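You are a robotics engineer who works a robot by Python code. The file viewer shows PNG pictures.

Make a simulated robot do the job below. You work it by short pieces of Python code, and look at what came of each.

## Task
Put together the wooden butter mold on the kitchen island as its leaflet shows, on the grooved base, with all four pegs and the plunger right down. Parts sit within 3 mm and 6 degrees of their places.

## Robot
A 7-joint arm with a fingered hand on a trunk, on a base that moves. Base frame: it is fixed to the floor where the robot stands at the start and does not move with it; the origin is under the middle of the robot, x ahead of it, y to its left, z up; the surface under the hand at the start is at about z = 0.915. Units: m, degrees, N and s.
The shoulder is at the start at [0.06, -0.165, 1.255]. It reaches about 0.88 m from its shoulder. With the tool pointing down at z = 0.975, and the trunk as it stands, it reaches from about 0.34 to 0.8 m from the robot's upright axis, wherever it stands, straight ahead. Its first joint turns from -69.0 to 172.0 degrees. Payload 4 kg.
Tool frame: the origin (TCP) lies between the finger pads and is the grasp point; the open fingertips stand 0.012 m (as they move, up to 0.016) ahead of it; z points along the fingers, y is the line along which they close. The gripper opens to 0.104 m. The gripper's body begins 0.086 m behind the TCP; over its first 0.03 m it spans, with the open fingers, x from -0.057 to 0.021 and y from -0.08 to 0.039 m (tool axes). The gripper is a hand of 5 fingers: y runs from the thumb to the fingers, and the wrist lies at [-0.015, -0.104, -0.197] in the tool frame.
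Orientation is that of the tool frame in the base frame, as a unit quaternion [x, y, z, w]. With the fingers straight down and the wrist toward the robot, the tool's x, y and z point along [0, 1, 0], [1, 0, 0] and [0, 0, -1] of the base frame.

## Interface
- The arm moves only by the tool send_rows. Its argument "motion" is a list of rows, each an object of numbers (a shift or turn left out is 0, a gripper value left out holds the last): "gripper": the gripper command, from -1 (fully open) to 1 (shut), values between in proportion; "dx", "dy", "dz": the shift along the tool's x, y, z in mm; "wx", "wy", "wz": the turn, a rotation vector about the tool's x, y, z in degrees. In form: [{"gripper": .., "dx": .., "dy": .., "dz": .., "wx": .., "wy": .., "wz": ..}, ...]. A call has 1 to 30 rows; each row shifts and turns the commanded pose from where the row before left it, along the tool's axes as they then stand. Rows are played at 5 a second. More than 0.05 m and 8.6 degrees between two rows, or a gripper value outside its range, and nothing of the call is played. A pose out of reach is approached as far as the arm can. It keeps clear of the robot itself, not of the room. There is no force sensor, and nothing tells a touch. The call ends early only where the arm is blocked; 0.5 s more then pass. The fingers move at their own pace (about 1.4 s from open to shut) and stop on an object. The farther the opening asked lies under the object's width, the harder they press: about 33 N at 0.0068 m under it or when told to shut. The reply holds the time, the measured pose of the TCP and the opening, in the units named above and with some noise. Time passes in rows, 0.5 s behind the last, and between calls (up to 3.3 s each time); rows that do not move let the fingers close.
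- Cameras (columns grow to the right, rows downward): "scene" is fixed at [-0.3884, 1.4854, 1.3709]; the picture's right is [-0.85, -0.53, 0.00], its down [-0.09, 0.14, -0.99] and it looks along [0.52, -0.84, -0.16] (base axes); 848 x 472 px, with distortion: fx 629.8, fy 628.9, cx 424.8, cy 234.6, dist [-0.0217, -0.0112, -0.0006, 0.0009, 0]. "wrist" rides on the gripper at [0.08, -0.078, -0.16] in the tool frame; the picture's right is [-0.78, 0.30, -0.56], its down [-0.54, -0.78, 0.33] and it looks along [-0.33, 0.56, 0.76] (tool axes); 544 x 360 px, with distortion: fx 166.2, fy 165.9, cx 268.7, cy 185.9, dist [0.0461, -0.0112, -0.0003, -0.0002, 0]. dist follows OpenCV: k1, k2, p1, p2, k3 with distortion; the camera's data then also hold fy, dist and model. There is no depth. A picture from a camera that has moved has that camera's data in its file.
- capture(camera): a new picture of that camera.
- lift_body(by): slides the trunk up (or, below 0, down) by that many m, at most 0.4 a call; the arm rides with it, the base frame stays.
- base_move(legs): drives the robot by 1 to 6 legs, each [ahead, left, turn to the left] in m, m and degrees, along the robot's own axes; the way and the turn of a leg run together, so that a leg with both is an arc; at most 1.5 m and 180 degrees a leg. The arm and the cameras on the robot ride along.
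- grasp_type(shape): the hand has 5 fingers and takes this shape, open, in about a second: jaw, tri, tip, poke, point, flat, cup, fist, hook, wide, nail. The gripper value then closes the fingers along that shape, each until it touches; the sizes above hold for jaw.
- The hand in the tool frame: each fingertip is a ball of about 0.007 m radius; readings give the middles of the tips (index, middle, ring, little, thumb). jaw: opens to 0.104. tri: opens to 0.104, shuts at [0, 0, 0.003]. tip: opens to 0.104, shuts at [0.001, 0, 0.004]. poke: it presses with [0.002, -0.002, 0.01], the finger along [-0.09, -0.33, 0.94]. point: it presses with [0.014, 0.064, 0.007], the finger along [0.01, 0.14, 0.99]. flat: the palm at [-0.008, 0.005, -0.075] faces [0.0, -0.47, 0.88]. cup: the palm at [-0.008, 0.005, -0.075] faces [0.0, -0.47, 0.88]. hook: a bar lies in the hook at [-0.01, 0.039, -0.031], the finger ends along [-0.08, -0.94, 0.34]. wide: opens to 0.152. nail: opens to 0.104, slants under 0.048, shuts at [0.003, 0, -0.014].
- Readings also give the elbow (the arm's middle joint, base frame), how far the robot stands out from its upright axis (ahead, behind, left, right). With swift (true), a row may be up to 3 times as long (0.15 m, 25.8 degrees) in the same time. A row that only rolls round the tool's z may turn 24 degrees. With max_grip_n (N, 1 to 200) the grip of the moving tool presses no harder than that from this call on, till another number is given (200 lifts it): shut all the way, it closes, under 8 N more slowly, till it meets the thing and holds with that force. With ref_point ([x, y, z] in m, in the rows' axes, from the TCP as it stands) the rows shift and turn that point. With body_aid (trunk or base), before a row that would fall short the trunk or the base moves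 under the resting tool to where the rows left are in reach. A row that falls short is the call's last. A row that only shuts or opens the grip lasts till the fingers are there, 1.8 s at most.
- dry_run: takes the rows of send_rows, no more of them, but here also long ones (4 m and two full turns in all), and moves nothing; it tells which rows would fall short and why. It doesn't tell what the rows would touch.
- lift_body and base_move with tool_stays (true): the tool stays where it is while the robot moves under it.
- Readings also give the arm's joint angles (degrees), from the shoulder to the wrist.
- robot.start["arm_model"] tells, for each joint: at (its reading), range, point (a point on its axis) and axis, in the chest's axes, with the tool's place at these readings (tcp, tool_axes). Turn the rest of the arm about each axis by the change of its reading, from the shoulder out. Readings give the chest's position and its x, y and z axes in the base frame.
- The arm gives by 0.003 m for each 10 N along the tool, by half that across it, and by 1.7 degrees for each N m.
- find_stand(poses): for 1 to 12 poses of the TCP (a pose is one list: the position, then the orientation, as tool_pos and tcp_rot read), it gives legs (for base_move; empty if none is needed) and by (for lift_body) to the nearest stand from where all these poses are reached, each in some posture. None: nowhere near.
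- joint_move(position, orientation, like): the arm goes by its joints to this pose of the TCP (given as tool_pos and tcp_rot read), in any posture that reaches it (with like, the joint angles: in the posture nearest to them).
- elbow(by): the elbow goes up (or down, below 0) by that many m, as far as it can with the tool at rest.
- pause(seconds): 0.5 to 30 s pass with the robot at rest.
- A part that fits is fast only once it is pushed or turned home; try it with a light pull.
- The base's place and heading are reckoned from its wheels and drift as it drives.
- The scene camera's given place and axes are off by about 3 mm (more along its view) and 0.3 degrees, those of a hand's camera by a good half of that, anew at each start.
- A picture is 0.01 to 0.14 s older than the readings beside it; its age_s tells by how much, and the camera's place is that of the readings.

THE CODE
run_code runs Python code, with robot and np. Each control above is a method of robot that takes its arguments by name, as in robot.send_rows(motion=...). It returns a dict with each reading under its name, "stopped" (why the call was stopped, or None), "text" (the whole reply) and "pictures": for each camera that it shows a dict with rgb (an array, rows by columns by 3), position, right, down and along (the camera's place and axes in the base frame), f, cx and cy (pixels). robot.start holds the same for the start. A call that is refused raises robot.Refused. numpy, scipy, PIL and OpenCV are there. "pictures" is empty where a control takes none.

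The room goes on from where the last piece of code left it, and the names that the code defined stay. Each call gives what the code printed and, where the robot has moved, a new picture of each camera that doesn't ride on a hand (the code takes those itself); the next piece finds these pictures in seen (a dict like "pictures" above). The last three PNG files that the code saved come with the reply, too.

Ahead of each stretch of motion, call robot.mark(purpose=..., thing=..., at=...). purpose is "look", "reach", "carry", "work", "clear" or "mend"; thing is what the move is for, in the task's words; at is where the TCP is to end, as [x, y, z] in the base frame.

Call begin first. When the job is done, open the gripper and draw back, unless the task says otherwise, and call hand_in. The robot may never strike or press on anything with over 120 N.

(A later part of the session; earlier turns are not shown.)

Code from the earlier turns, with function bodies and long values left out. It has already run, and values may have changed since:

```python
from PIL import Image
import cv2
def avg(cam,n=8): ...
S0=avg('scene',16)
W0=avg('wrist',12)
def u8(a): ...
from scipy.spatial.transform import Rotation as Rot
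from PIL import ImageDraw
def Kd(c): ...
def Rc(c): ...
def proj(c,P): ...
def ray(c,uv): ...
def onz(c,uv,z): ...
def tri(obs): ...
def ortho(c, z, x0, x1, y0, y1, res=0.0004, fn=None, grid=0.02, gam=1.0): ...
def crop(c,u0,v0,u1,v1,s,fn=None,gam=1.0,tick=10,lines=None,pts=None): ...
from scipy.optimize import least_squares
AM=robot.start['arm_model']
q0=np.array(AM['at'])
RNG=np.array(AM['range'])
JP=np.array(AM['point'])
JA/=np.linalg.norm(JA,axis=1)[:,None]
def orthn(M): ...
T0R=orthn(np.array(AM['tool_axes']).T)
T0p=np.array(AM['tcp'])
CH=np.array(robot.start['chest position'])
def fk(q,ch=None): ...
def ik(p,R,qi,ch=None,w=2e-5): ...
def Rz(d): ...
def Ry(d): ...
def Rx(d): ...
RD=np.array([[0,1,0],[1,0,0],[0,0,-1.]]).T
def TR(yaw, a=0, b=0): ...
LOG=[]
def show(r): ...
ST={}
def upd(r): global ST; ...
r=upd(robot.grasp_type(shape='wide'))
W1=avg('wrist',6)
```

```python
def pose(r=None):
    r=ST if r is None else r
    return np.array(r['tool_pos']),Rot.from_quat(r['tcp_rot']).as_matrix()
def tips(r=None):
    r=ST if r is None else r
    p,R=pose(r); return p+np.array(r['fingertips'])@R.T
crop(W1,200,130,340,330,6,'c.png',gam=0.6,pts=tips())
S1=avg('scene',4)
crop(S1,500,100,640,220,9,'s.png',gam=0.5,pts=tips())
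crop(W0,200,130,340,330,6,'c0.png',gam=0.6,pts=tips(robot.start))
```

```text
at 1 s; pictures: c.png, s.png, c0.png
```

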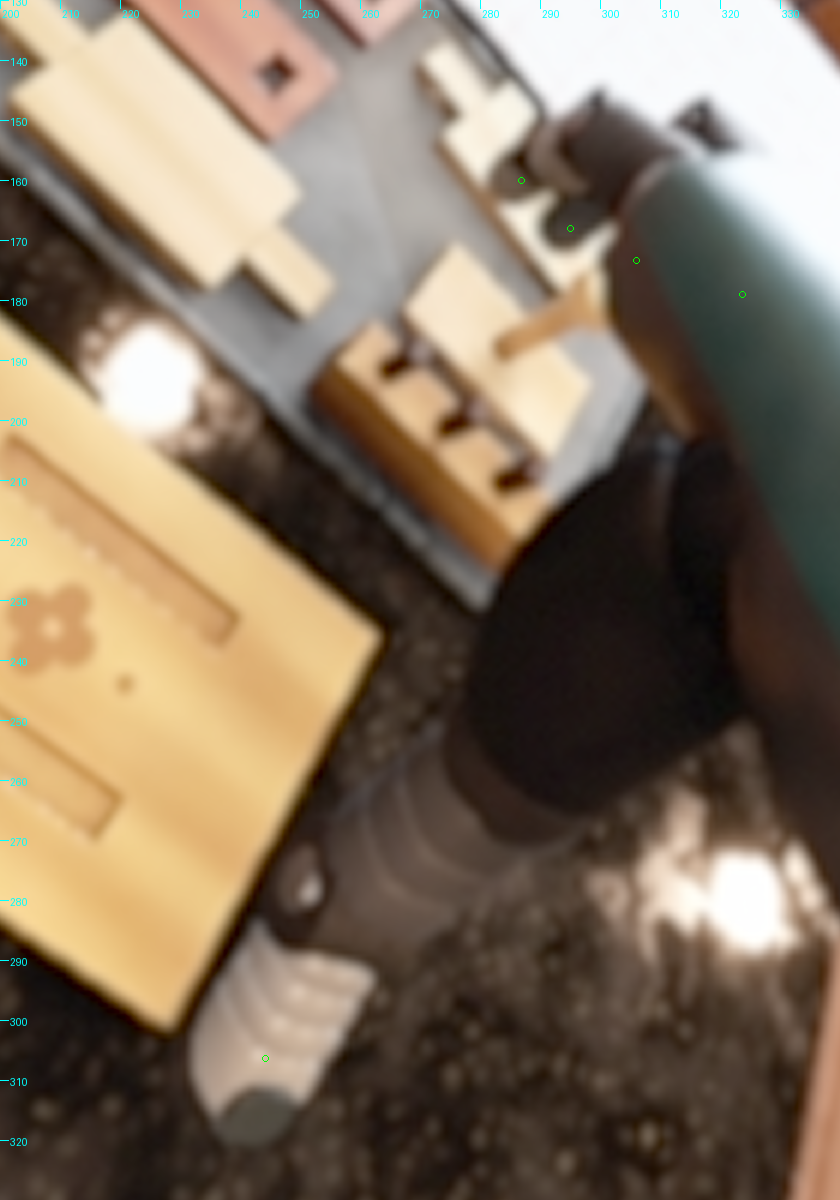

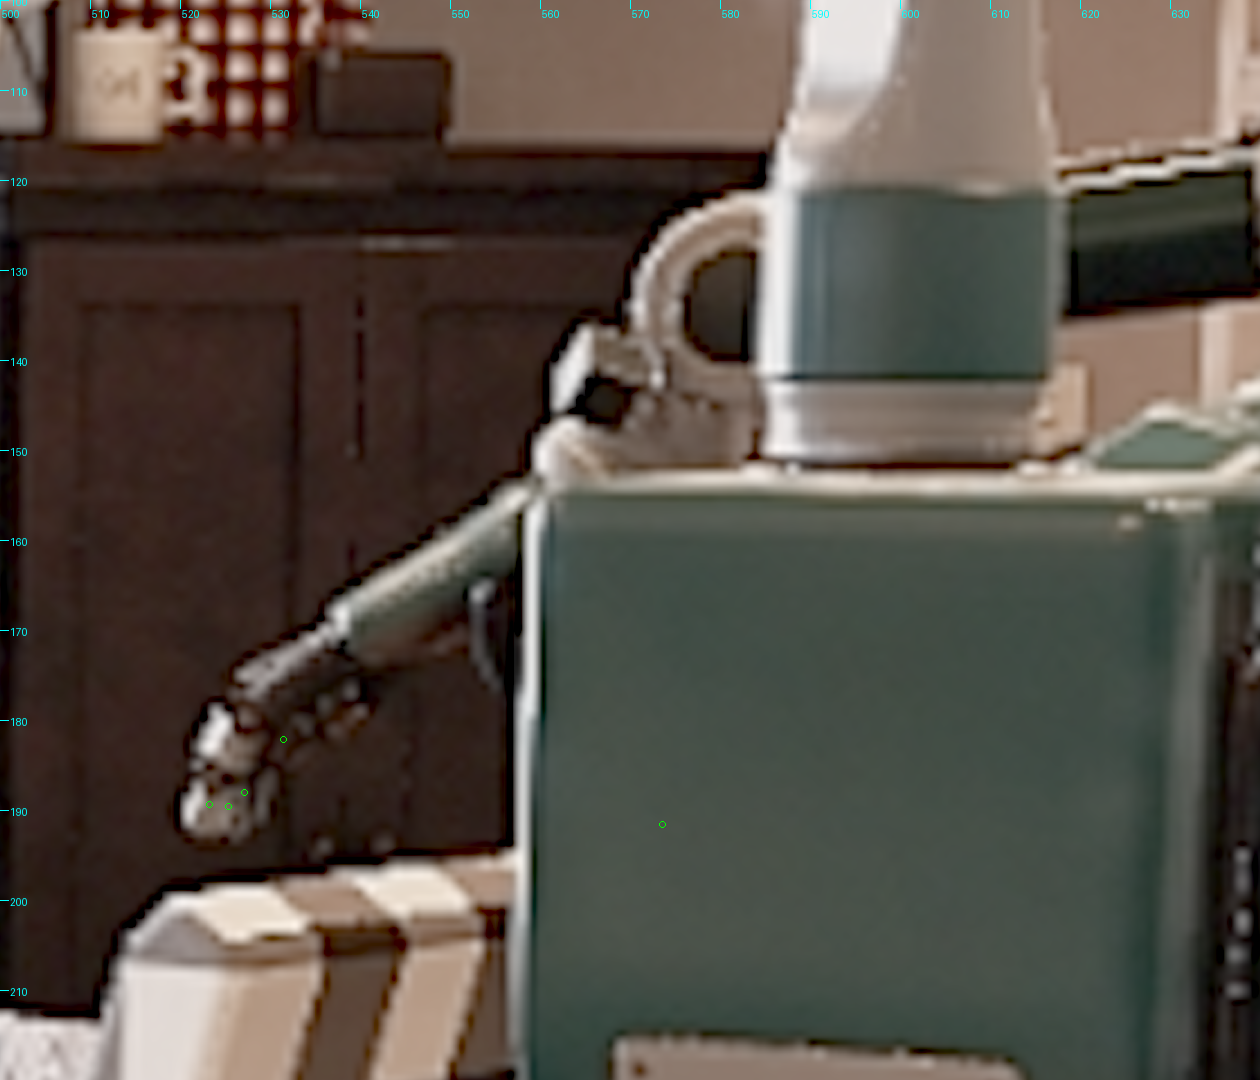

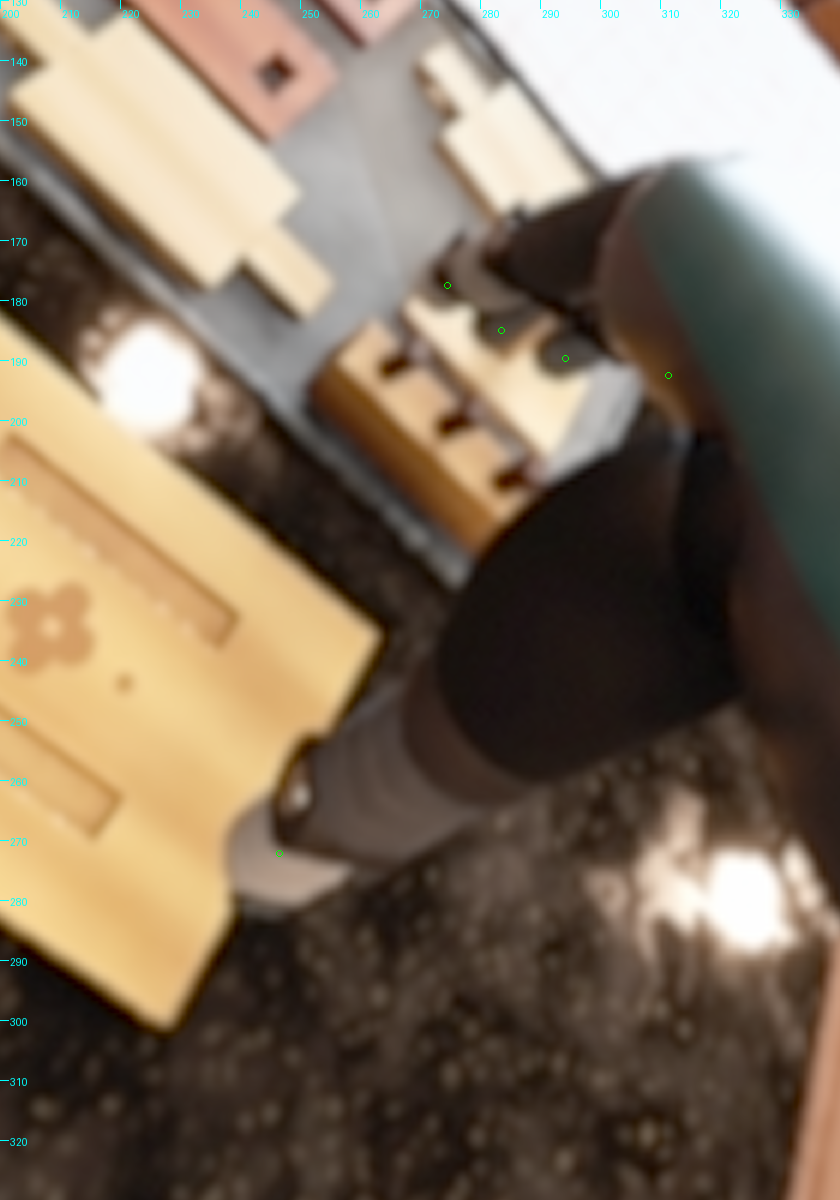

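```python
def onplane_tool(c,r,uv,x):
    p,R=pose(r); o=(c['position']-p)@R; v=ray(c,uv)@R
    return o+v*(x-o[0])/v[0]
for x in [0.009]:
    print('wide knob',onplane_tool(W1,ST,(250,277),x).round(4),'jaw knob',onplane_tool(W0,robot.start,(248,260),x).round(4))
for uv in [(240,320),(231,305),(235,295),(242,283),(246,272),(260,258),(273,251),(277,235),(290,215),(262,292),(252,312),(270,287),(295,267)]:
    print('wide',uv,onplane_tool(W1,ST,uv,0).round(4))
for uv in [(245,282),(238,277),(238,268),(245,261),(250,253),(268,243),(273,232),(258,275),(283,265)]:
    print('jaw',uv,onplane_tool(W0,robot.start,uv,0).round(4))
# warp on the plane x=0 of the tool
def toolplane(c,r,x,fn=None,res=0.0002,gam=0.55):
    p,R=pose(r)
    ys=np.arange(-0.11,0.11,res); zs=np.arange(-0.11,0.04,res)
    Y,Z=np.meshgrid(ys,zs)
    P=np.stack([np.full_like(Y,x),Y,Z],-1)@R.T+p
    uv=proj(c,P).astype(np.float32)
    o=cv2.remap(c['rgb'].astype(np.float32),uv[...,0],uv[...,1],cv2.INTER_CUBIC)
    im=Image.fromarray(u8(255*(np.clip(o,0,255)/255)**gam)); d=ImageDraw.Draw(im)
    for t in np.array(r['fingertips'])[[0,4]]:
        a,b=(t[1]+0.11)/res,(t[2]+0.11)/res; k=0.007/res; d.ellipse([a-k,b-k,a+k,b+k],outline=(0,255,0))
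    if fn: im.save(fn)
    return im
a=toolplane(W1,ST,0.0); b=toolplane(W0,robot.start,0.0)
im=Image.new('RGB',(a.width,a.height*2)); im.paste(a,(0,0)); im.paste(b,(0,a.height)); im.save('c.png')
```

```text
wide knob [ 0.009  -0.0641 -0.0248] jaw knob [ 0.009  -0.0511 -0.0112]
wide (240, 320) [ 0.     -0.0917 -0.0146]
wide (231, 305) [ 0.     -0.0863  0.0093]
wide (235, 295) [ 0.     -0.0785  0.0085]
wide (242, 283) [ 0.     -0.0683  0.0031]
wide (246, 272) [ 0.     -0.0588  0.0028]
wide (260, 258) [ 0.     -0.0459 -0.0149]
wide (273, 251) [ 0.     -0.04   -0.0329]
wide (277, 235) [ 0.     -0.0253 -0.0321]
wide (290, 215) [ 0.     -0.0069 -0.0441]
wide (262, 292) [ 0.     -0.0707 -0.0336]
wide (252, 312) [ 0.     -0.0841 -0.0279]
wide (270, 287) [ 0.     -0.0665 -0.0421]
wide (295, 267) [ 0.     -0.0519 -0.0646]
jaw (245, 282) [ 0.     -0.067  -0.0023]
jaw (238, 277) [ 0.     -0.0642  0.0156]
jaw (238, 268) [ 0.     -0.056   0.0235]
jaw (245, 261) [ 0.     -0.0488  0.0132]
jaw (250, 253) [ 0.     -0.0407  0.0084]
jaw (268, 243) [ 0.     -0.0321 -0.0209]
jaw (273, 232) [ 0.     -0.0213 -0.0239]
jaw (258, 275) [ 0.     -0.0599 -0.0208]
jaw (283, 265) [ 0.     -0.051  -0.0513]
at 1 s; pictures: c.png
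```

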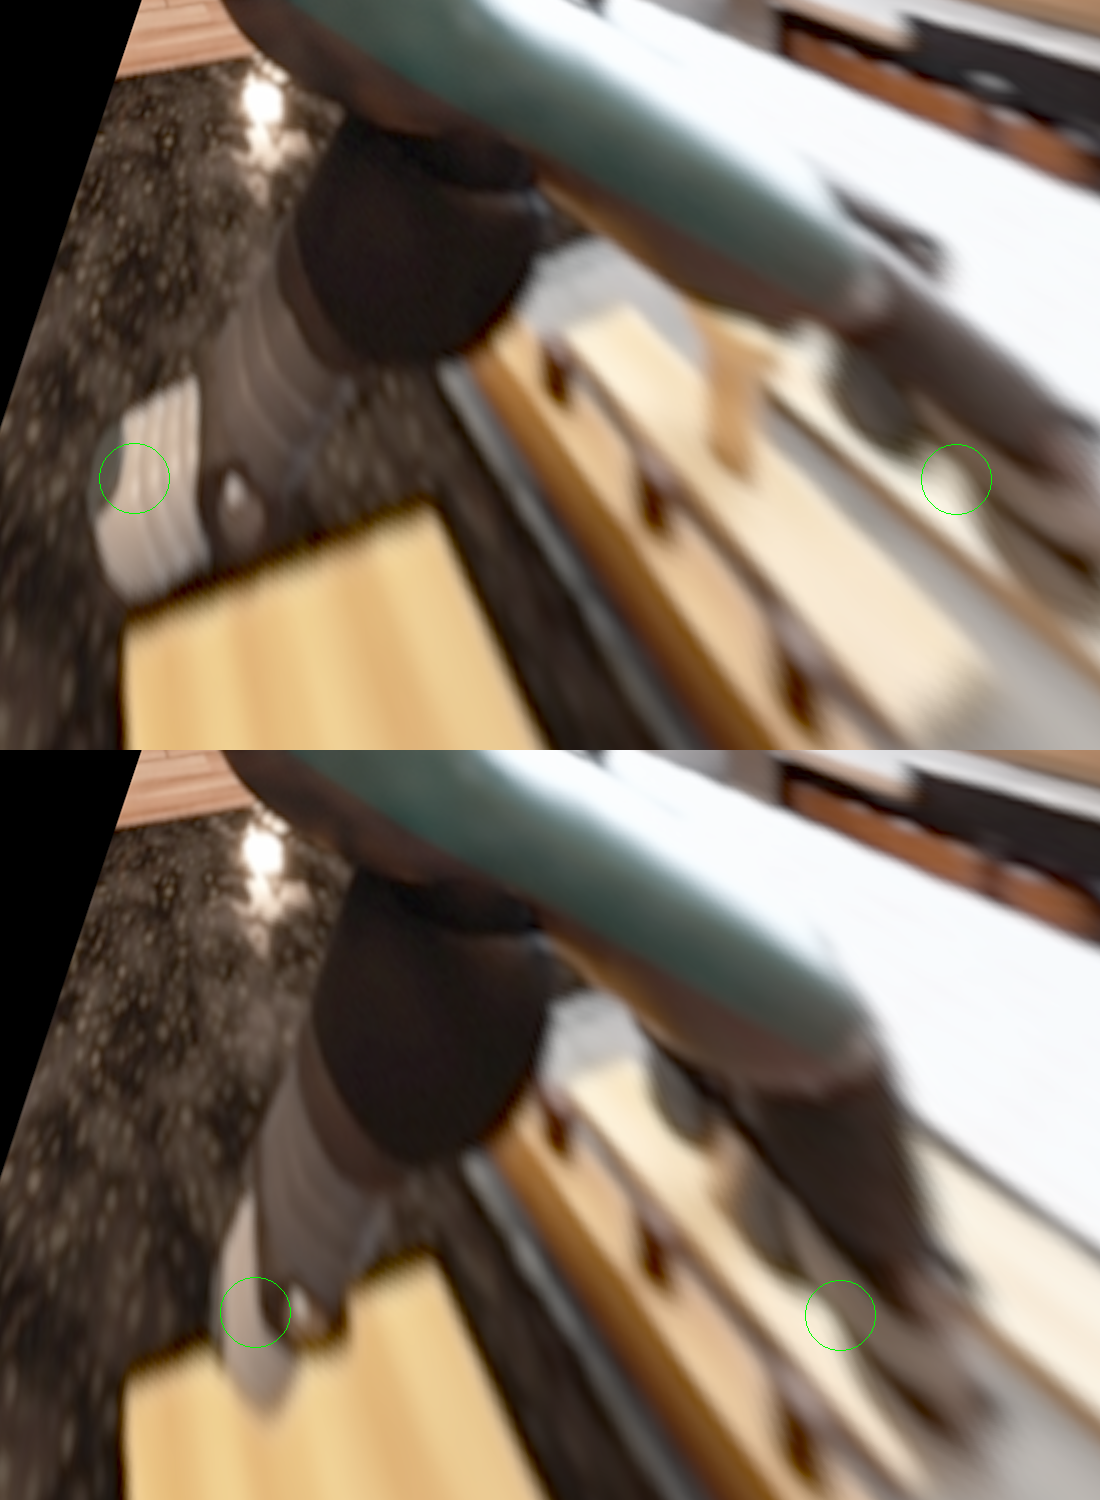

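```python
ortho(W1,0.912,-0.05,1.0,-1.0,0.2,res=0.001,fn='o.png',grid=0.1,gam=0.55)
crop(S1,320,90,660,330,4.5,'s.png',gam=0.55,tick=20)
print('shelf near-right top',tri([(S0,(494,276)),(W0,(93,140))]))
print('shelf far-right top',onz(W0,(238,72),0.96))
```

```text
shelf near-right top (array([ 0.38818858, -0.14254945,  0.95582951]), [array([-0.64, -0.35]), array([-0.38,  1.14])])
shelf far-right top [ 0.84936434 -0.22538861  0.96      ]
at 1 s; pictures: o.png, s.png
```

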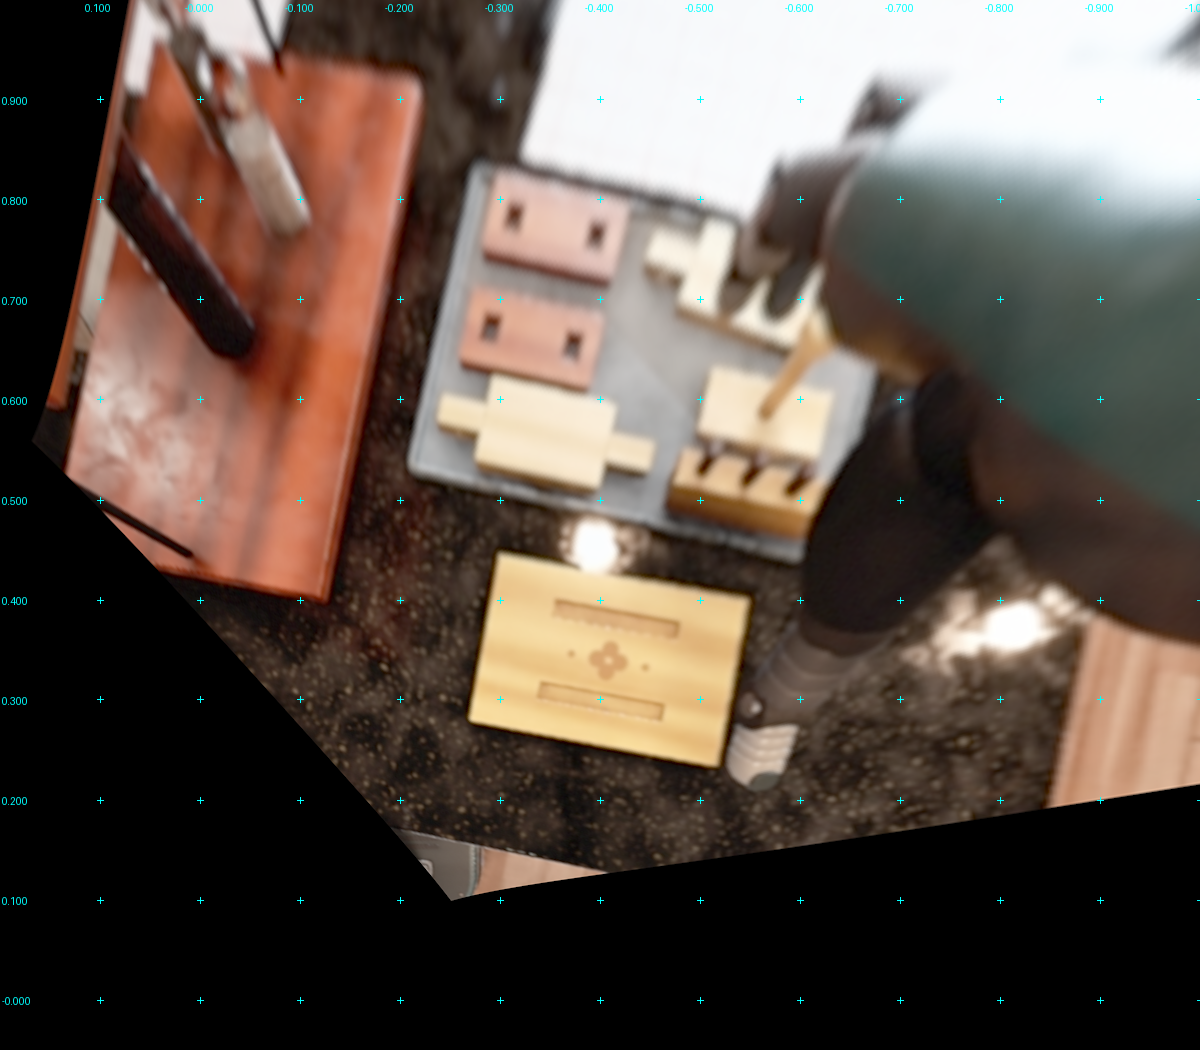

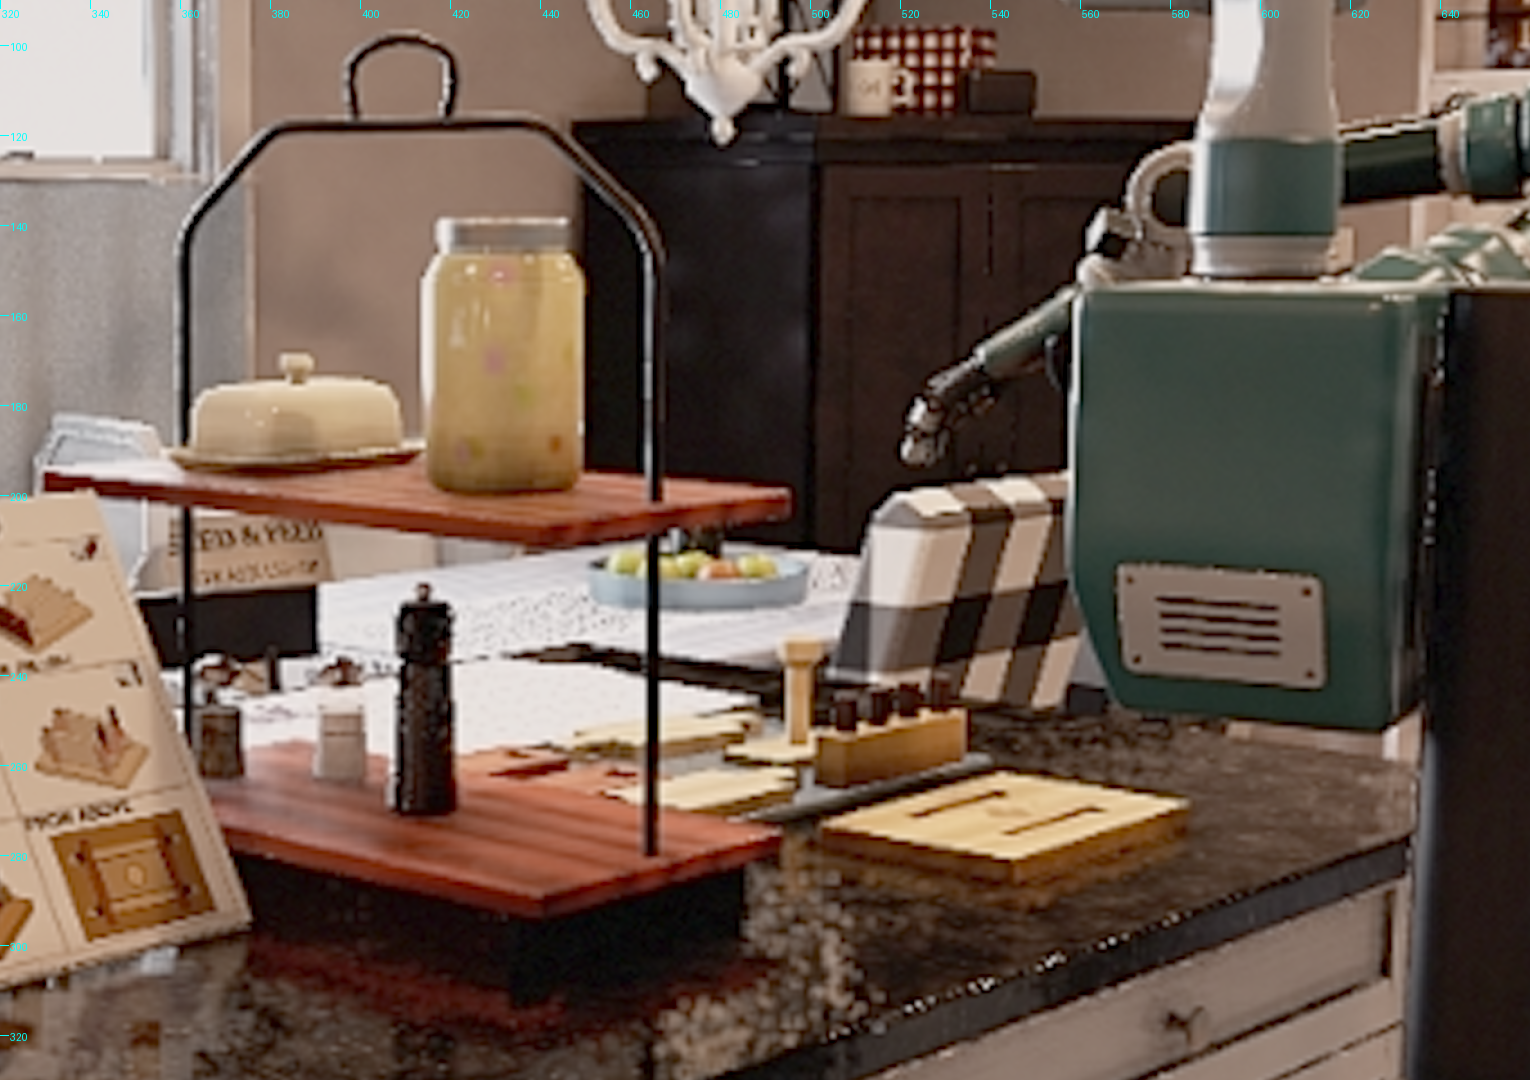

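```python
YAW=-10.3
def I2B(X,Y,z): return Rz(YAW)@np.array([X,Y,z])
def B2I(p): return np.asarray(p)@Rz(YAW)
robot.mark(purpose='reach',thing='first side of the butter mold',at=[0.533,-0.43,0.925])
r=upd(robot.grasp_type(shape='tip')); print(r['text'])
W2=avg('wrist',6)
crop(W2,150,60,380,330,5,'c.png',gam=0.6,pts=tips())
S2=avg('scene',4)
crop(S2,500,100,640,220,9,'s.png',gam=0.5,pts=tips())
q=q0.copy()
for nm,p,R in [('pinch',I2B(0.6,-0.325,0.925),TR(YAW,25)),('hang',I2B(0.6,-0.29,1.12),TR(YAW,10)),('regr',I2B(0.575,-0.29,1.025),TR(YAW-90,-65)),
  ('groove',I2B(0.365,-0.34,1.0),TR(YAW,25)),('groove2',I2B(0.445,-0.34,1.0),TR(YAW,25)),('s2',I2B(0.79,-0.49,0.925),TR(YAW,20)),('e2',I2B(0.81,-0.28,0.925),TR(YAW,20)),
  ('regr e',I2B(0.68,-0.29,0.985),TR(YAW-90,-65)),('L',I2B(0.405,-0.27,0.99),TR(YAW-90,25)),('R',I2B(0.405,-0.41,0.99),TR(YAW-90,25))]:
    q,e=ik(p,R,q); print(nm,q.round(0),round(e,4),B2I(fk(q)[2][3]).round(2),B2I(fk(q)[2][5]).round(2))
```

```text
time_s: 1.8
tool_pos: [0.3286, -0.4056, 1.1734]
tcp_rot: [0.707, 0.707, 0.001, -0.001]
gripper_width: 0.0972
shape: tip
fingertips: [[-0.0002, 0.0588, 0.002], [-0.0093, -0.0028, -0.0444], [-0.0265, -0.0065, -0.052], [-0.0369, -0.0096, -0.0549], [0.0024, -0.0601, 0.0011]]
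joint angles: [48.4, 132.4, -45.8, 128.8, 113.1, -44.7, 6.9]
elbow: [-0.0915, -0.4276, 1.4113]
trunk travel left (down, up): [-0.75, 0.16]
robot x, y, heading: [0.0013, -0.0025, 0.0]
stands out: [0.396, 0.24, 0.24, 0.506]
chest position: [0.0005, -0.0047, 1.2545]
chest axes: [[1.0, 0.0, 0.0], [0.0, 1.0, 0.0037], [0.0, -0.0037, 1.0]]
pinch [ 45.  70. -61. 103.  30. -69.  44.] 0.0 [ 0.24 -0.44  1.17] [ 0.5  -0.26  1.11]
hang [ 63.  74. -47. 106.  58. -84.  33.] 0.0 [ 0.25 -0.45  1.22] [ 0.5  -0.27  1.32]
regr [ -1.  41.  -7. 125. -24. -87. 141.] 0.0 [ 0.14 -0.37  1.  ] [ 0.39 -0.19  1.09]
groove [ 10. 121. -46. 141.  32. -49.  77.] 0.031 [ 0.13 -0.45  1.42] [ 0.3  -0.29  1.19]
groove2 [  4. 109. -31. 136.  34. -62.  70.] 0.0 [ 0.16 -0.47  1.36] [ 0.34 -0.27  1.19]
s2 [ 71.  37. -32.   7.  41. -37. -29.] 0.0114 [ 0.39 -0.3   1.18] [ 0.67 -0.43  1.11]
e2 [ 61.  29. -38.  38.  22. -57.   8.] 0.0 [ 0.39 -0.25  1.12] [ 0.71 -0.23  1.12]
regr e [ 22. -12.  31. 100. -43. -44.  94.] 0.0 [ 0.22 -0.07  0.95] [ 0.49 -0.19  1.05]
L [  33.  -20.   32.  114.  -89. -111.   20.] 0.0 [ 0.26 -0.01  0.99] [ 0.47 -0.17  1.18]
R [  37.   -3.   45.  107.  -76. -104.   11.] 0.0 [ 0.3  -0.11  0.99] [ 0.47 -0.31  1.18]
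at 9 s; pictures: scene, c.png, s.png
```

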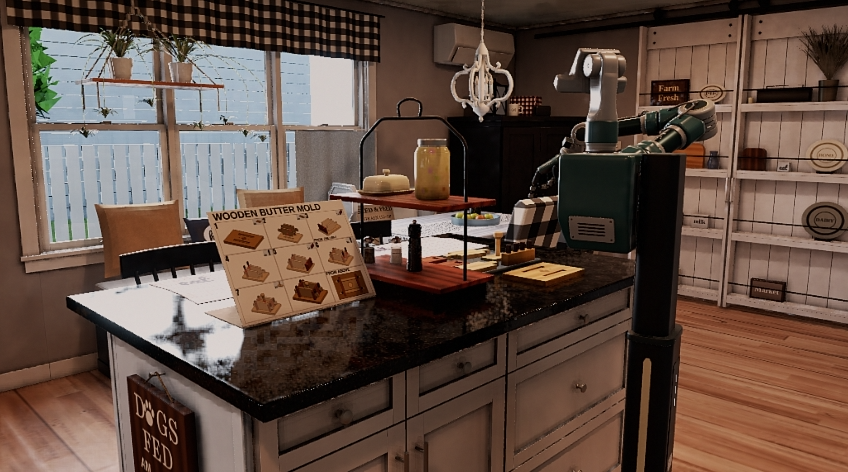

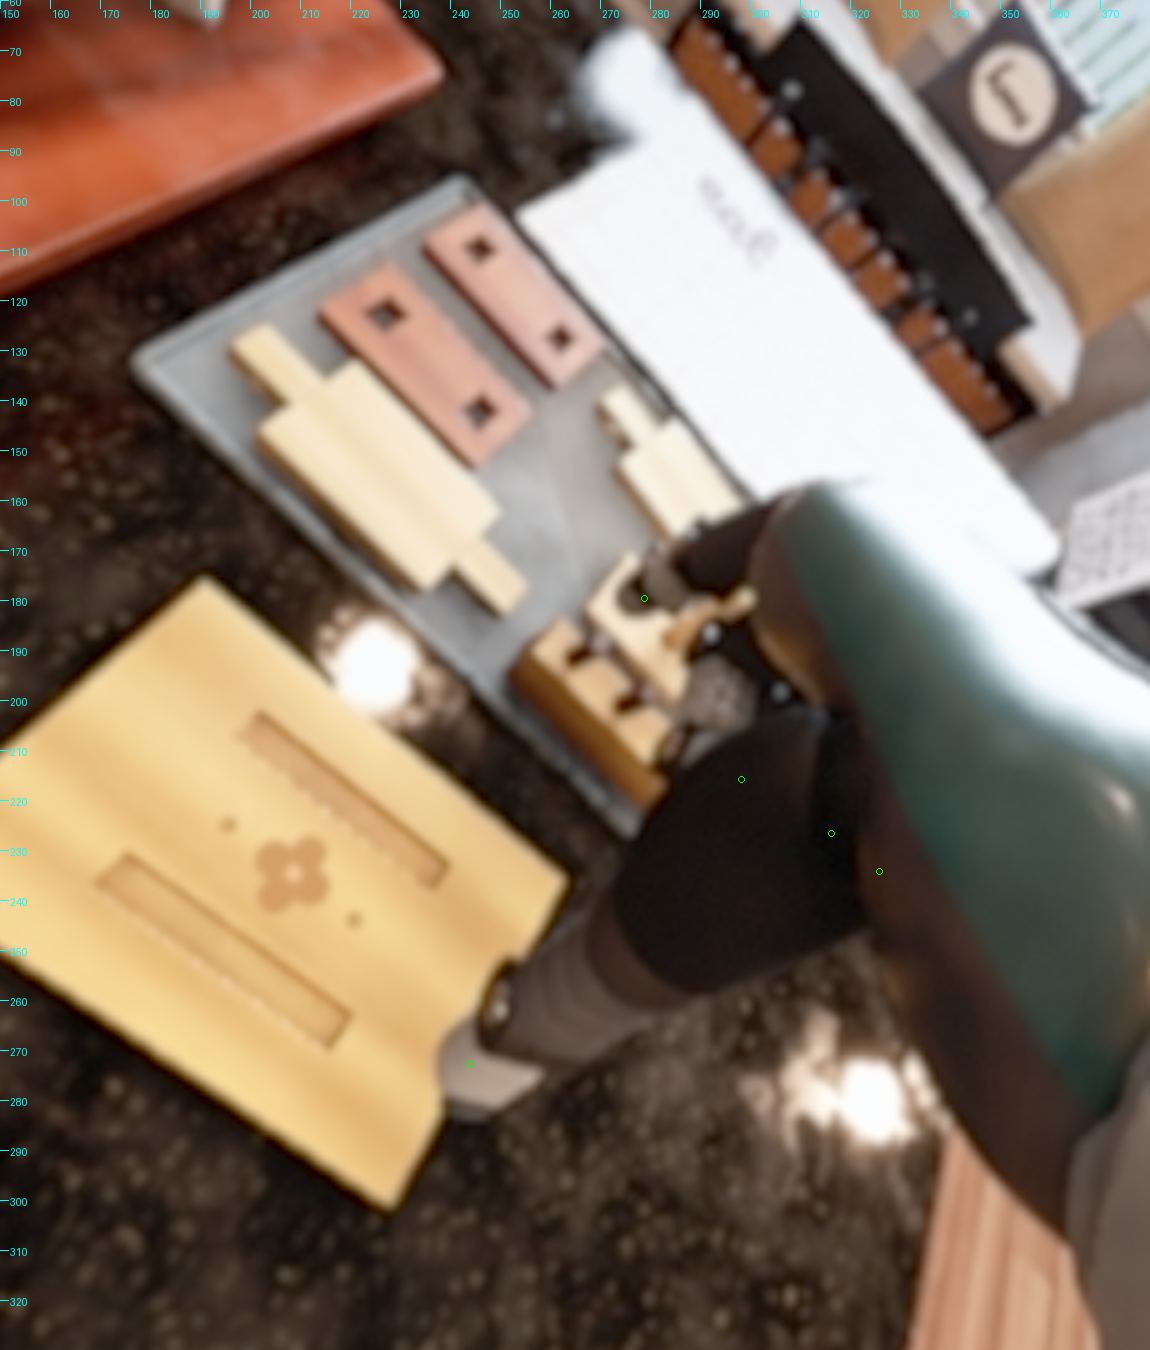

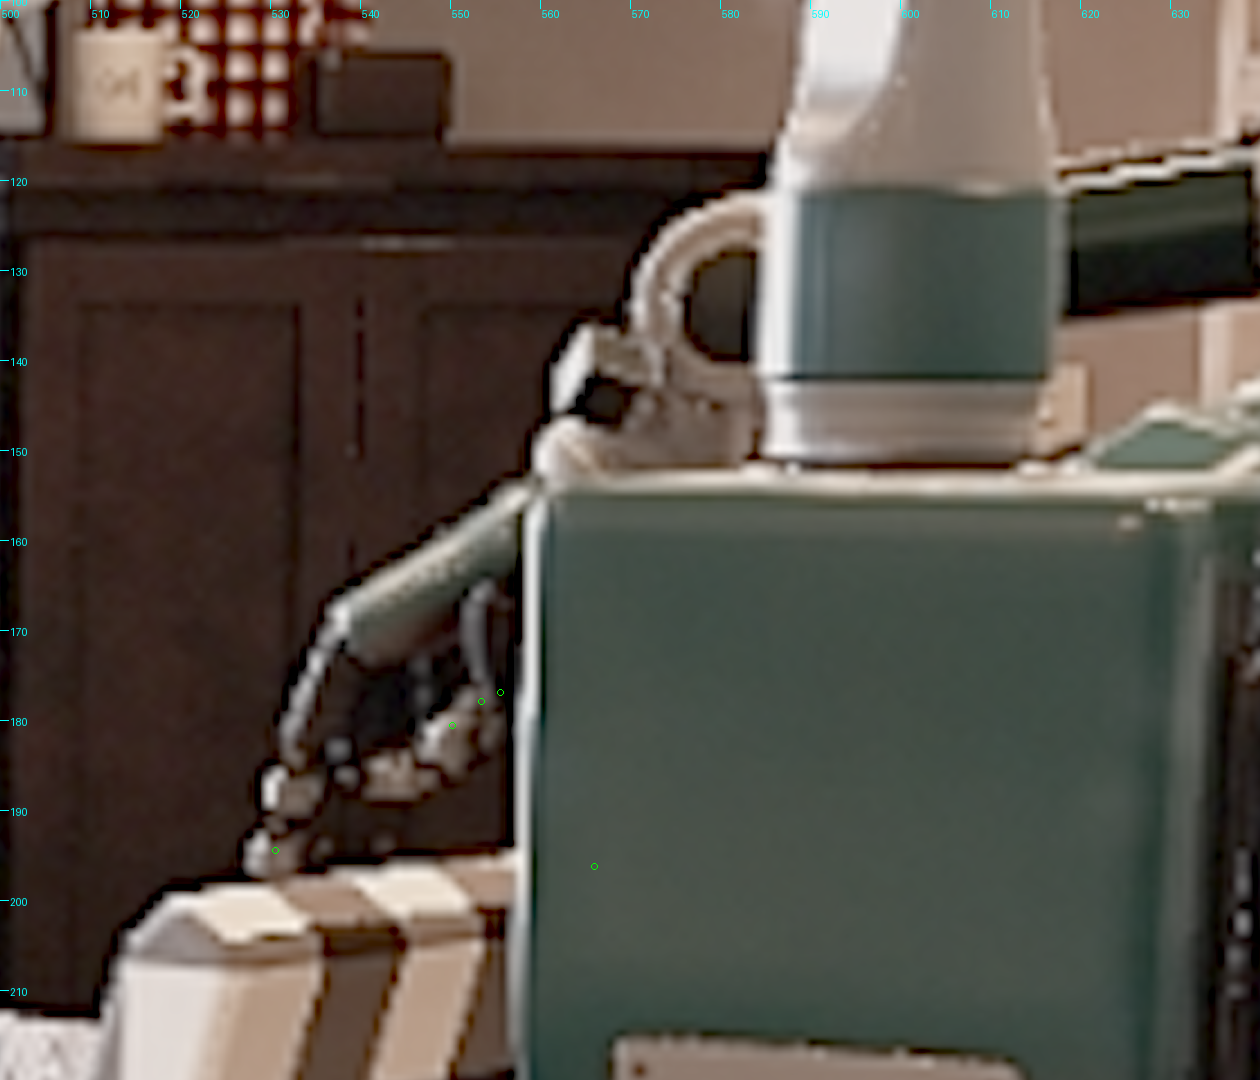

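```python
import itertools
rng=np.random.default_rng(0)
def ikbest(p,R,ch=None,seeds=None):
    mid=RNG.mean(1); half=(RNG[:,1]-RNG[:,0])/2
    best=None
    for qi in (seeds or [q0,np.array([45,70,-61,103,30,-69,44.]),np.array([60,80,-70,100,120,-50,-60.])]):
        def f(q):
            a,B,pts=fk(q,ch)
            return np.r_[a-p,0.2*Rot.from_matrix(B@R.T).as_rotvec(),0.002*((q-mid)/half)**3,0.02*max(0,1.12-pts[3][2])]
        r=least_squares(f,qi,bounds=(RNG[:,0],RNG[:,1]),max_nfev=60)
        if best is None or r.cost<best.cost: best=r
    q=best.x
    return q,np.linalg.norm(best.fun[:6]),np.minimum(q-RNG[:,0],RNG[:,1]-q).min()
for dz in [0,0.1]:
  ch=CH+[0,0,dz]
  print('trunk',dz)
  for nm,p,R in [('regr40',I2B(0.58,-0.30,1.025),TR(YAW-45,-65)),('regr40b',I2B(0.58,-0.30,1.025),TR(YAW-45,-80)),('set',I2B(0.6,-0.29,1.12),TR(YAW+45,10)),
   ('g1',I2B(0.365,-0.34,1.0),TR(YAW,25)),('g1 0',I2B(0.365,-0.34,1.0),TR(YAW,0)),('g1 170',I2B(0.365,-0.34,1.0),TR(YAW+180,25)),
   ('L',I2B(0.405,-0.27,0.99),TR(YAW+90,25)),('R',I2B(0.405,-0.41,0.99),TR(YAW+90,25)),('R-',I2B(0.405,-0.41,0.99),TR(YAW-90,0)),
   ('peg',I2B(0.365,-0.25,0.99),TR(YAW,0)),('s2L',I2B(0.79,-0.33,0.925),TR(YAW,0))]:
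    q,e,m=ikbest(p,R,ch); print(nm,q.round(0),round(e,4),round(m),B2I(fk(q,ch)[2][3]).round(2),B2I(fk(q,ch)[2][5]).round(2))
```

```text
trunk 0
regr40 [-15. 104. -29. 115. 139.  36.  37.] 0.0 25 [ 0.18 -0.47  1.33] [ 0.38 -0.36  1.09]
regr40b [ 12.  93. -55. 111. 119.  41.  52.] 0.0 33 [ 0.16 -0.48  1.26] [ 0.37 -0.37  1.04]
set [ 69.  80. -55.  96.  92. -66. -24.] 0.0 48 [ 0.22 -0.46  1.24] [ 0.51 -0.35  1.32]
g1 [  86.  111. -104.  144.   35.  -70.   48.] 0.0184 0 [ 0.04 -0.49  1.26] [ 0.28 -0.28  1.19]
g1 0 [ 51. 124. -81. 138.  51. -29.  54.] 0.0 6 [ 0.01 -0.46  1.37] [ 0.26 -0.36  1.2 ]
g1 170 [-23. 115. -14.  98. -40.  88.  -7.] 0.0 27 [ 0.21 -0.44  1.38] [ 0.47 -0.41  1.19]
L [ 75. 110. -95. 125. 121. -40. -95.] 0.0 19 [ 0.05 -0.49  1.28] [ 0.34 -0.37  1.18]
R [ 37. 115. -74. 102. -17.  48.  40.] 0.0 32 [ 0.08 -0.48  1.36] [ 0.34 -0.51  1.18]
R- [ -3. 109. -23. 124.  65. -84. 140.] 0.0 20 [ 0.17 -0.47  1.36] [ 0.39 -0.31  1.19]
peg [  88.  111. -106.  144.   49.  -54.   55.] 0.0193 0 [ 0.05 -0.49  1.25] [ 0.28 -0.28  1.19]
s2L [ 62.  40. -43.  35.  58. -51.  -3.] 0.0 33 [ 0.37 -0.31  1.14] [ 0.69 -0.34  1.12]
trunk 0.1
regr40 [ 14.  84. -59. 104. 129.  33.  31.] 0.0 35 [ 0.17 -0.48  1.31] [ 0.38 -0.36  1.09]
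regr40b [ -1.  77. -45.  97. 105.  40.  56.] 0.0 47 [ 0.16 -0.47  1.26] [ 0.37 -0.37  1.04]
set [ 40.  78. -38.  97.  87. -56. -26.] 0.0 47 [ 0.21 -0.46  1.3 ] [ 0.51 -0.35  1.32]
g1 [ 12. 100. -63. 139.   4. -66.  85.] 0.0 5 [ 0.15 -0.48  1.4 ] [ 0.26 -0.27  1.19]
g1 0 [ 32. 110. -84. 131.   3. -27.  98.] 0.0 13 [ 0.1  -0.48  1.44] [ 0.26 -0.35  1.2 ]
g1 170 [-51. 113.   1.  91. -40.  77. -12.] 0.0 15 [ 0.26 -0.44  1.43] [ 0.47 -0.41  1.19]
L [ 13. 102. -60. 117. -20.  18.  42.] 0.0 27 [ 0.15 -0.48  1.41] [ 0.34 -0.37  1.18]
R [ 12. 105. -66.  95.   1.  41.  18.] 0.0 42 [ 0.14 -0.48  1.43] [ 0.34 -0.51  1.18]
R- [ 18.  89. -50. 117.  47. -90. 139.] 0.0 25 [ 0.17 -0.48  1.34] [ 0.39 -0.31  1.19]
peg [ 16.  99. -67. 140.   4. -48.  99.] 0.0 4 [ 0.15 -0.49  1.39] [ 0.26 -0.27  1.19]
s2L [ 64.  28. -39.   7.  65. -36. -24.] 0.0061 5 [ 0.39 -0.25  1.23] [ 0.68 -0.34  1.12]
at 9 s; pictures: none, as the robot has not moved
```

```python
from scipy.spatial.transform import Slerp
from scipy.interpolate import CubicSpline
CAMP=np.array([0.08,-0.078,-0.16])
def mkrows(wps,step=0.035,ang=7.0,g=None,start=None,ease=True,nmin=1):
    p0,R0=start if start is not None else pose()
    P=[p0]+[np.array(w[0],float) for w in wps]; Rs=[R0]+[w[1] for w in wps]
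    L=[0]
    for i in range(1,len(P)):
        a=np.degrees(Rot.from_matrix(Rs[i-1].T@Rs[i]).magnitude())
        L.append(L[-1]+max(np.linalg.norm(P[i]-P[i-1])/step,a/ang,1e-4))
    L=np.array(L); sl=Slerp(L,Rot.from_matrix(np.array(Rs))); P=np.array(P)
    if ease and L[-1]>2.5:
        n=int(np.ceil(L[-1]+1.2)); wgt=np.ones(n); wgt[0]=0.5; wgt[-1]=0.35; wgt[-2]=0.8
        if wgt.sum()<L[-1]: n+=1; wgt=np.r_[wgt[:1],1,wgt[1:]]
    else:
        n=max(nmin,int(np.ceil(L[-1]))); wgt=np.ones(n)
    s=np.clip(np.cumsum(wgt)/wgt.sum()*L[-1],0,L[-1])
    rows=[]; p,R=p0,R0; path=[]
    for k,t in enumerate(s):
        pn=np.array([np.interp(t,L,P[:,j]) for j in range(3)]); Rn=sl(t).as_matrix()
        d=R.T@(pn-p)*1000; w=np.degrees(Rot.from_matrix(R.T@Rn).as_rotvec())
        row=dict(dx=d[0],dy=d[1],dz=d[2],wx=w[0],wy=w[1],wz=w[2]); row={a:float(round(b,3)) for a,b in row.items()}
        if g is not None and k==0: row['gripper']=float(g)
        rows.append(row); p,R=pn,Rn; path.append((pn,Rn))
    return rows,path
def gv(wd,full=0.104): return float(np.clip(1-2*wd/full,-1,1))
def brief(r=None):
    r=ST if r is None else r
    p,R=pose(r)
    print('t',r['time_s'],'stop',r['stopped'],'I',B2I(p).round(4),'w',r['gripper_width'],'q',np.round(r['joint angles']),'chest',r['chest position'][2])
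def go(wps,g=None,step=0.035,ang=7.0,extra=[],nmin=1,start=None,**kw):
    rows,path=mkrows(wps,step,ang,g,nmin=nmin,start=start); rows=rows+extra
    assert len(rows)<=30,len(rows)
    r=upd(robot.send_rows(motion=rows,**kw))
    p,R=pose(r); e=p-np.array(wps[-1][0]); er=np.degrees(Rot.from_matrix(R@wps[-1][1].T).as_rotvec())
    brief(r); print('  rows',len(rows),'err mm',(B2I(e)*1000).round(1),'deg',B2I(er).round(2))
    return r
def dry(wps,step=0.035,ang=7.0,start=None):
    rows,path=mkrows(wps,step,ang,start=start); r=robot.dry_run(motion=rows); print(len(rows),r['text']); return r
V={}
def snap(nm,n=6):
    c=avg('wrist',n); c['st']={k:v for k,v in ST.items() if k!='pictures'}; V[nm]=c; return c
W0['st']={k:v for k,v in robot.start.items() if k!='pictures'}; V['w0']=W0
W1['st']=LOG[0]; V['w1']=W1
wp=[(I2B(0.52,-0.335,1.06),TR(YAW+3,15))]
dry(wp)
r=go(wp,g=gv(0.06))
print(r['pictures'].keys(), r['fingertips'])
c=snap('a1'); crop(c,0,0,544,360,3,'w.png',gam=0.8,tick=50,pts=tips())
```

```text
7 every row is in reach
fingertips at the last pose, as now bent (base frame): [[0.51, -0.429, 1.059], [0.448, -0.417, 1.109], [0.443, -0.43, 1.121], [0.441, -0.439, 1.13], [0.392, -0.414, 1.06]]
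t 14.1 stop None I [ 0.5179 -0.3341  1.06  ] w 0.0596 q [  6. 106. -16. 122.  59. -55.  48.] chest 1.2551
  rows 7 err mm [-2.1  0.9  0. ] deg [-0.23  0.06 -0.15]
dict_keys([]) [[-0.0004, 0.0361, 0.004], [-0.0088, -0.0039, -0.0467], [-0.0249, -0.0063, -0.0554], [-0.0357, -0.0082, -0.0607], [0.0001, -0.0385, 0.0028]]
at 14 s; pictures: scene, w.png
```

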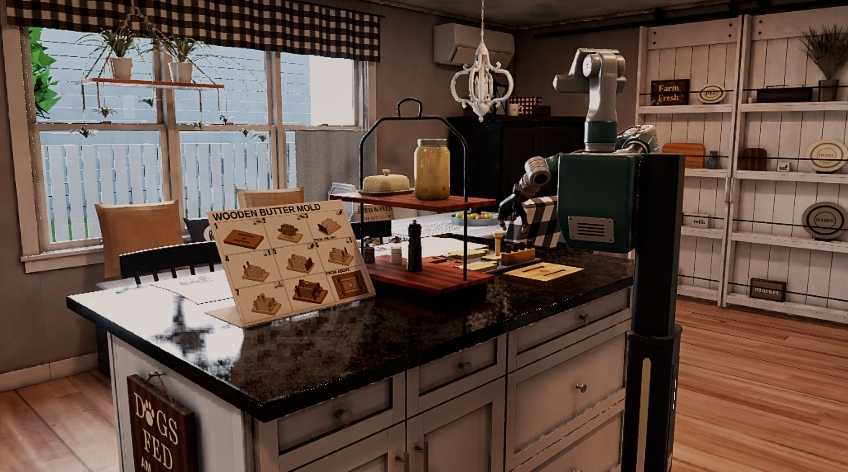

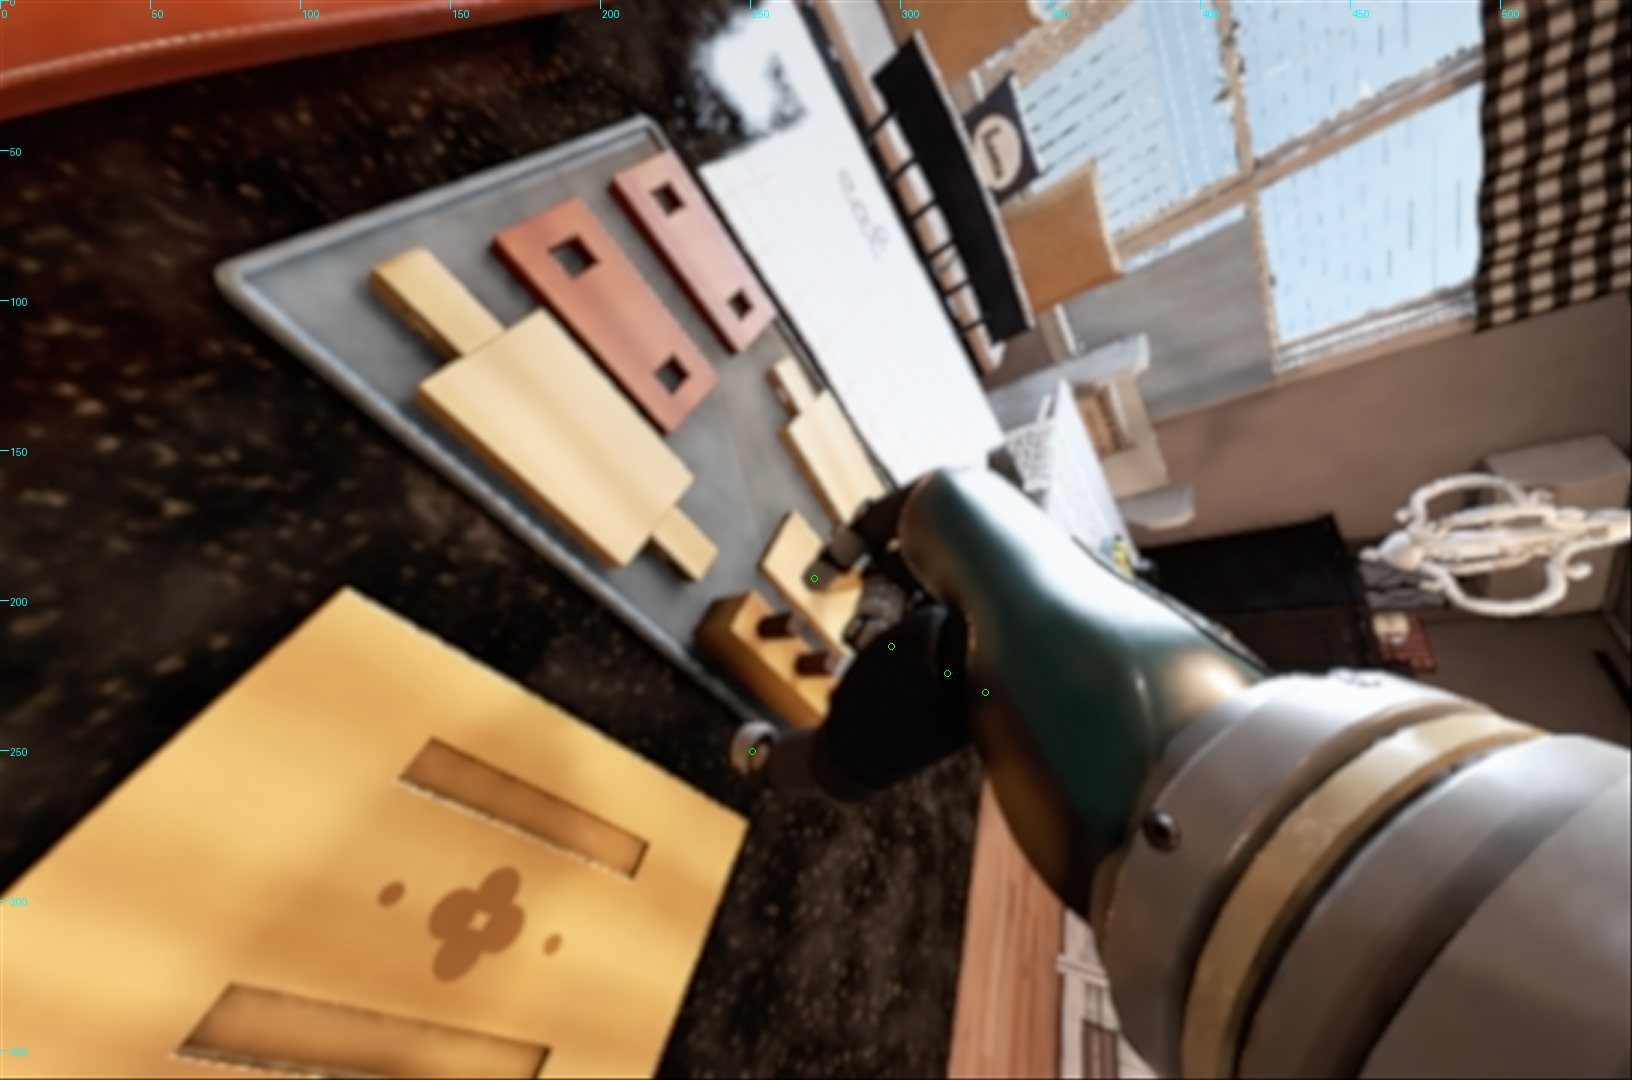

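```python
print(np.array([robot.capture(camera='wrist')['pictures']['wrist']['position'] for i in range(4)]))
c=V['a1']
crop(c,110,70,250,210,10,'c.png',gam=0.8)
crop(c,190,40,310,250,7,'c2.png',gam=0.7)
def orthoI(c,z,x0,x1,y0,y1,res=0.0003,fn=None,grid=0.02,gam=1.0):
    d=dict(c); Q=Rz(YAW)
    for k in ['position','right','down','along']: d[k]=c[k]@Q
    return ortho(d,z,x0,x1,y0,y1,res,fn,grid,gam)
orthoI(c,0.93,0.33,0.86,-0.56,-0.08,0.0004,'o.png',gam=0.8)
```

```text
[[ 0.389  -0.2947  1.1934]
 [ 0.389  -0.2947  1.1934]
 [ 0.389  -0.2947  1.1934]
 [ 0.389  -0.2947  1.1934]]
at 14 s; pictures: c.png, c2.png, o.png
```

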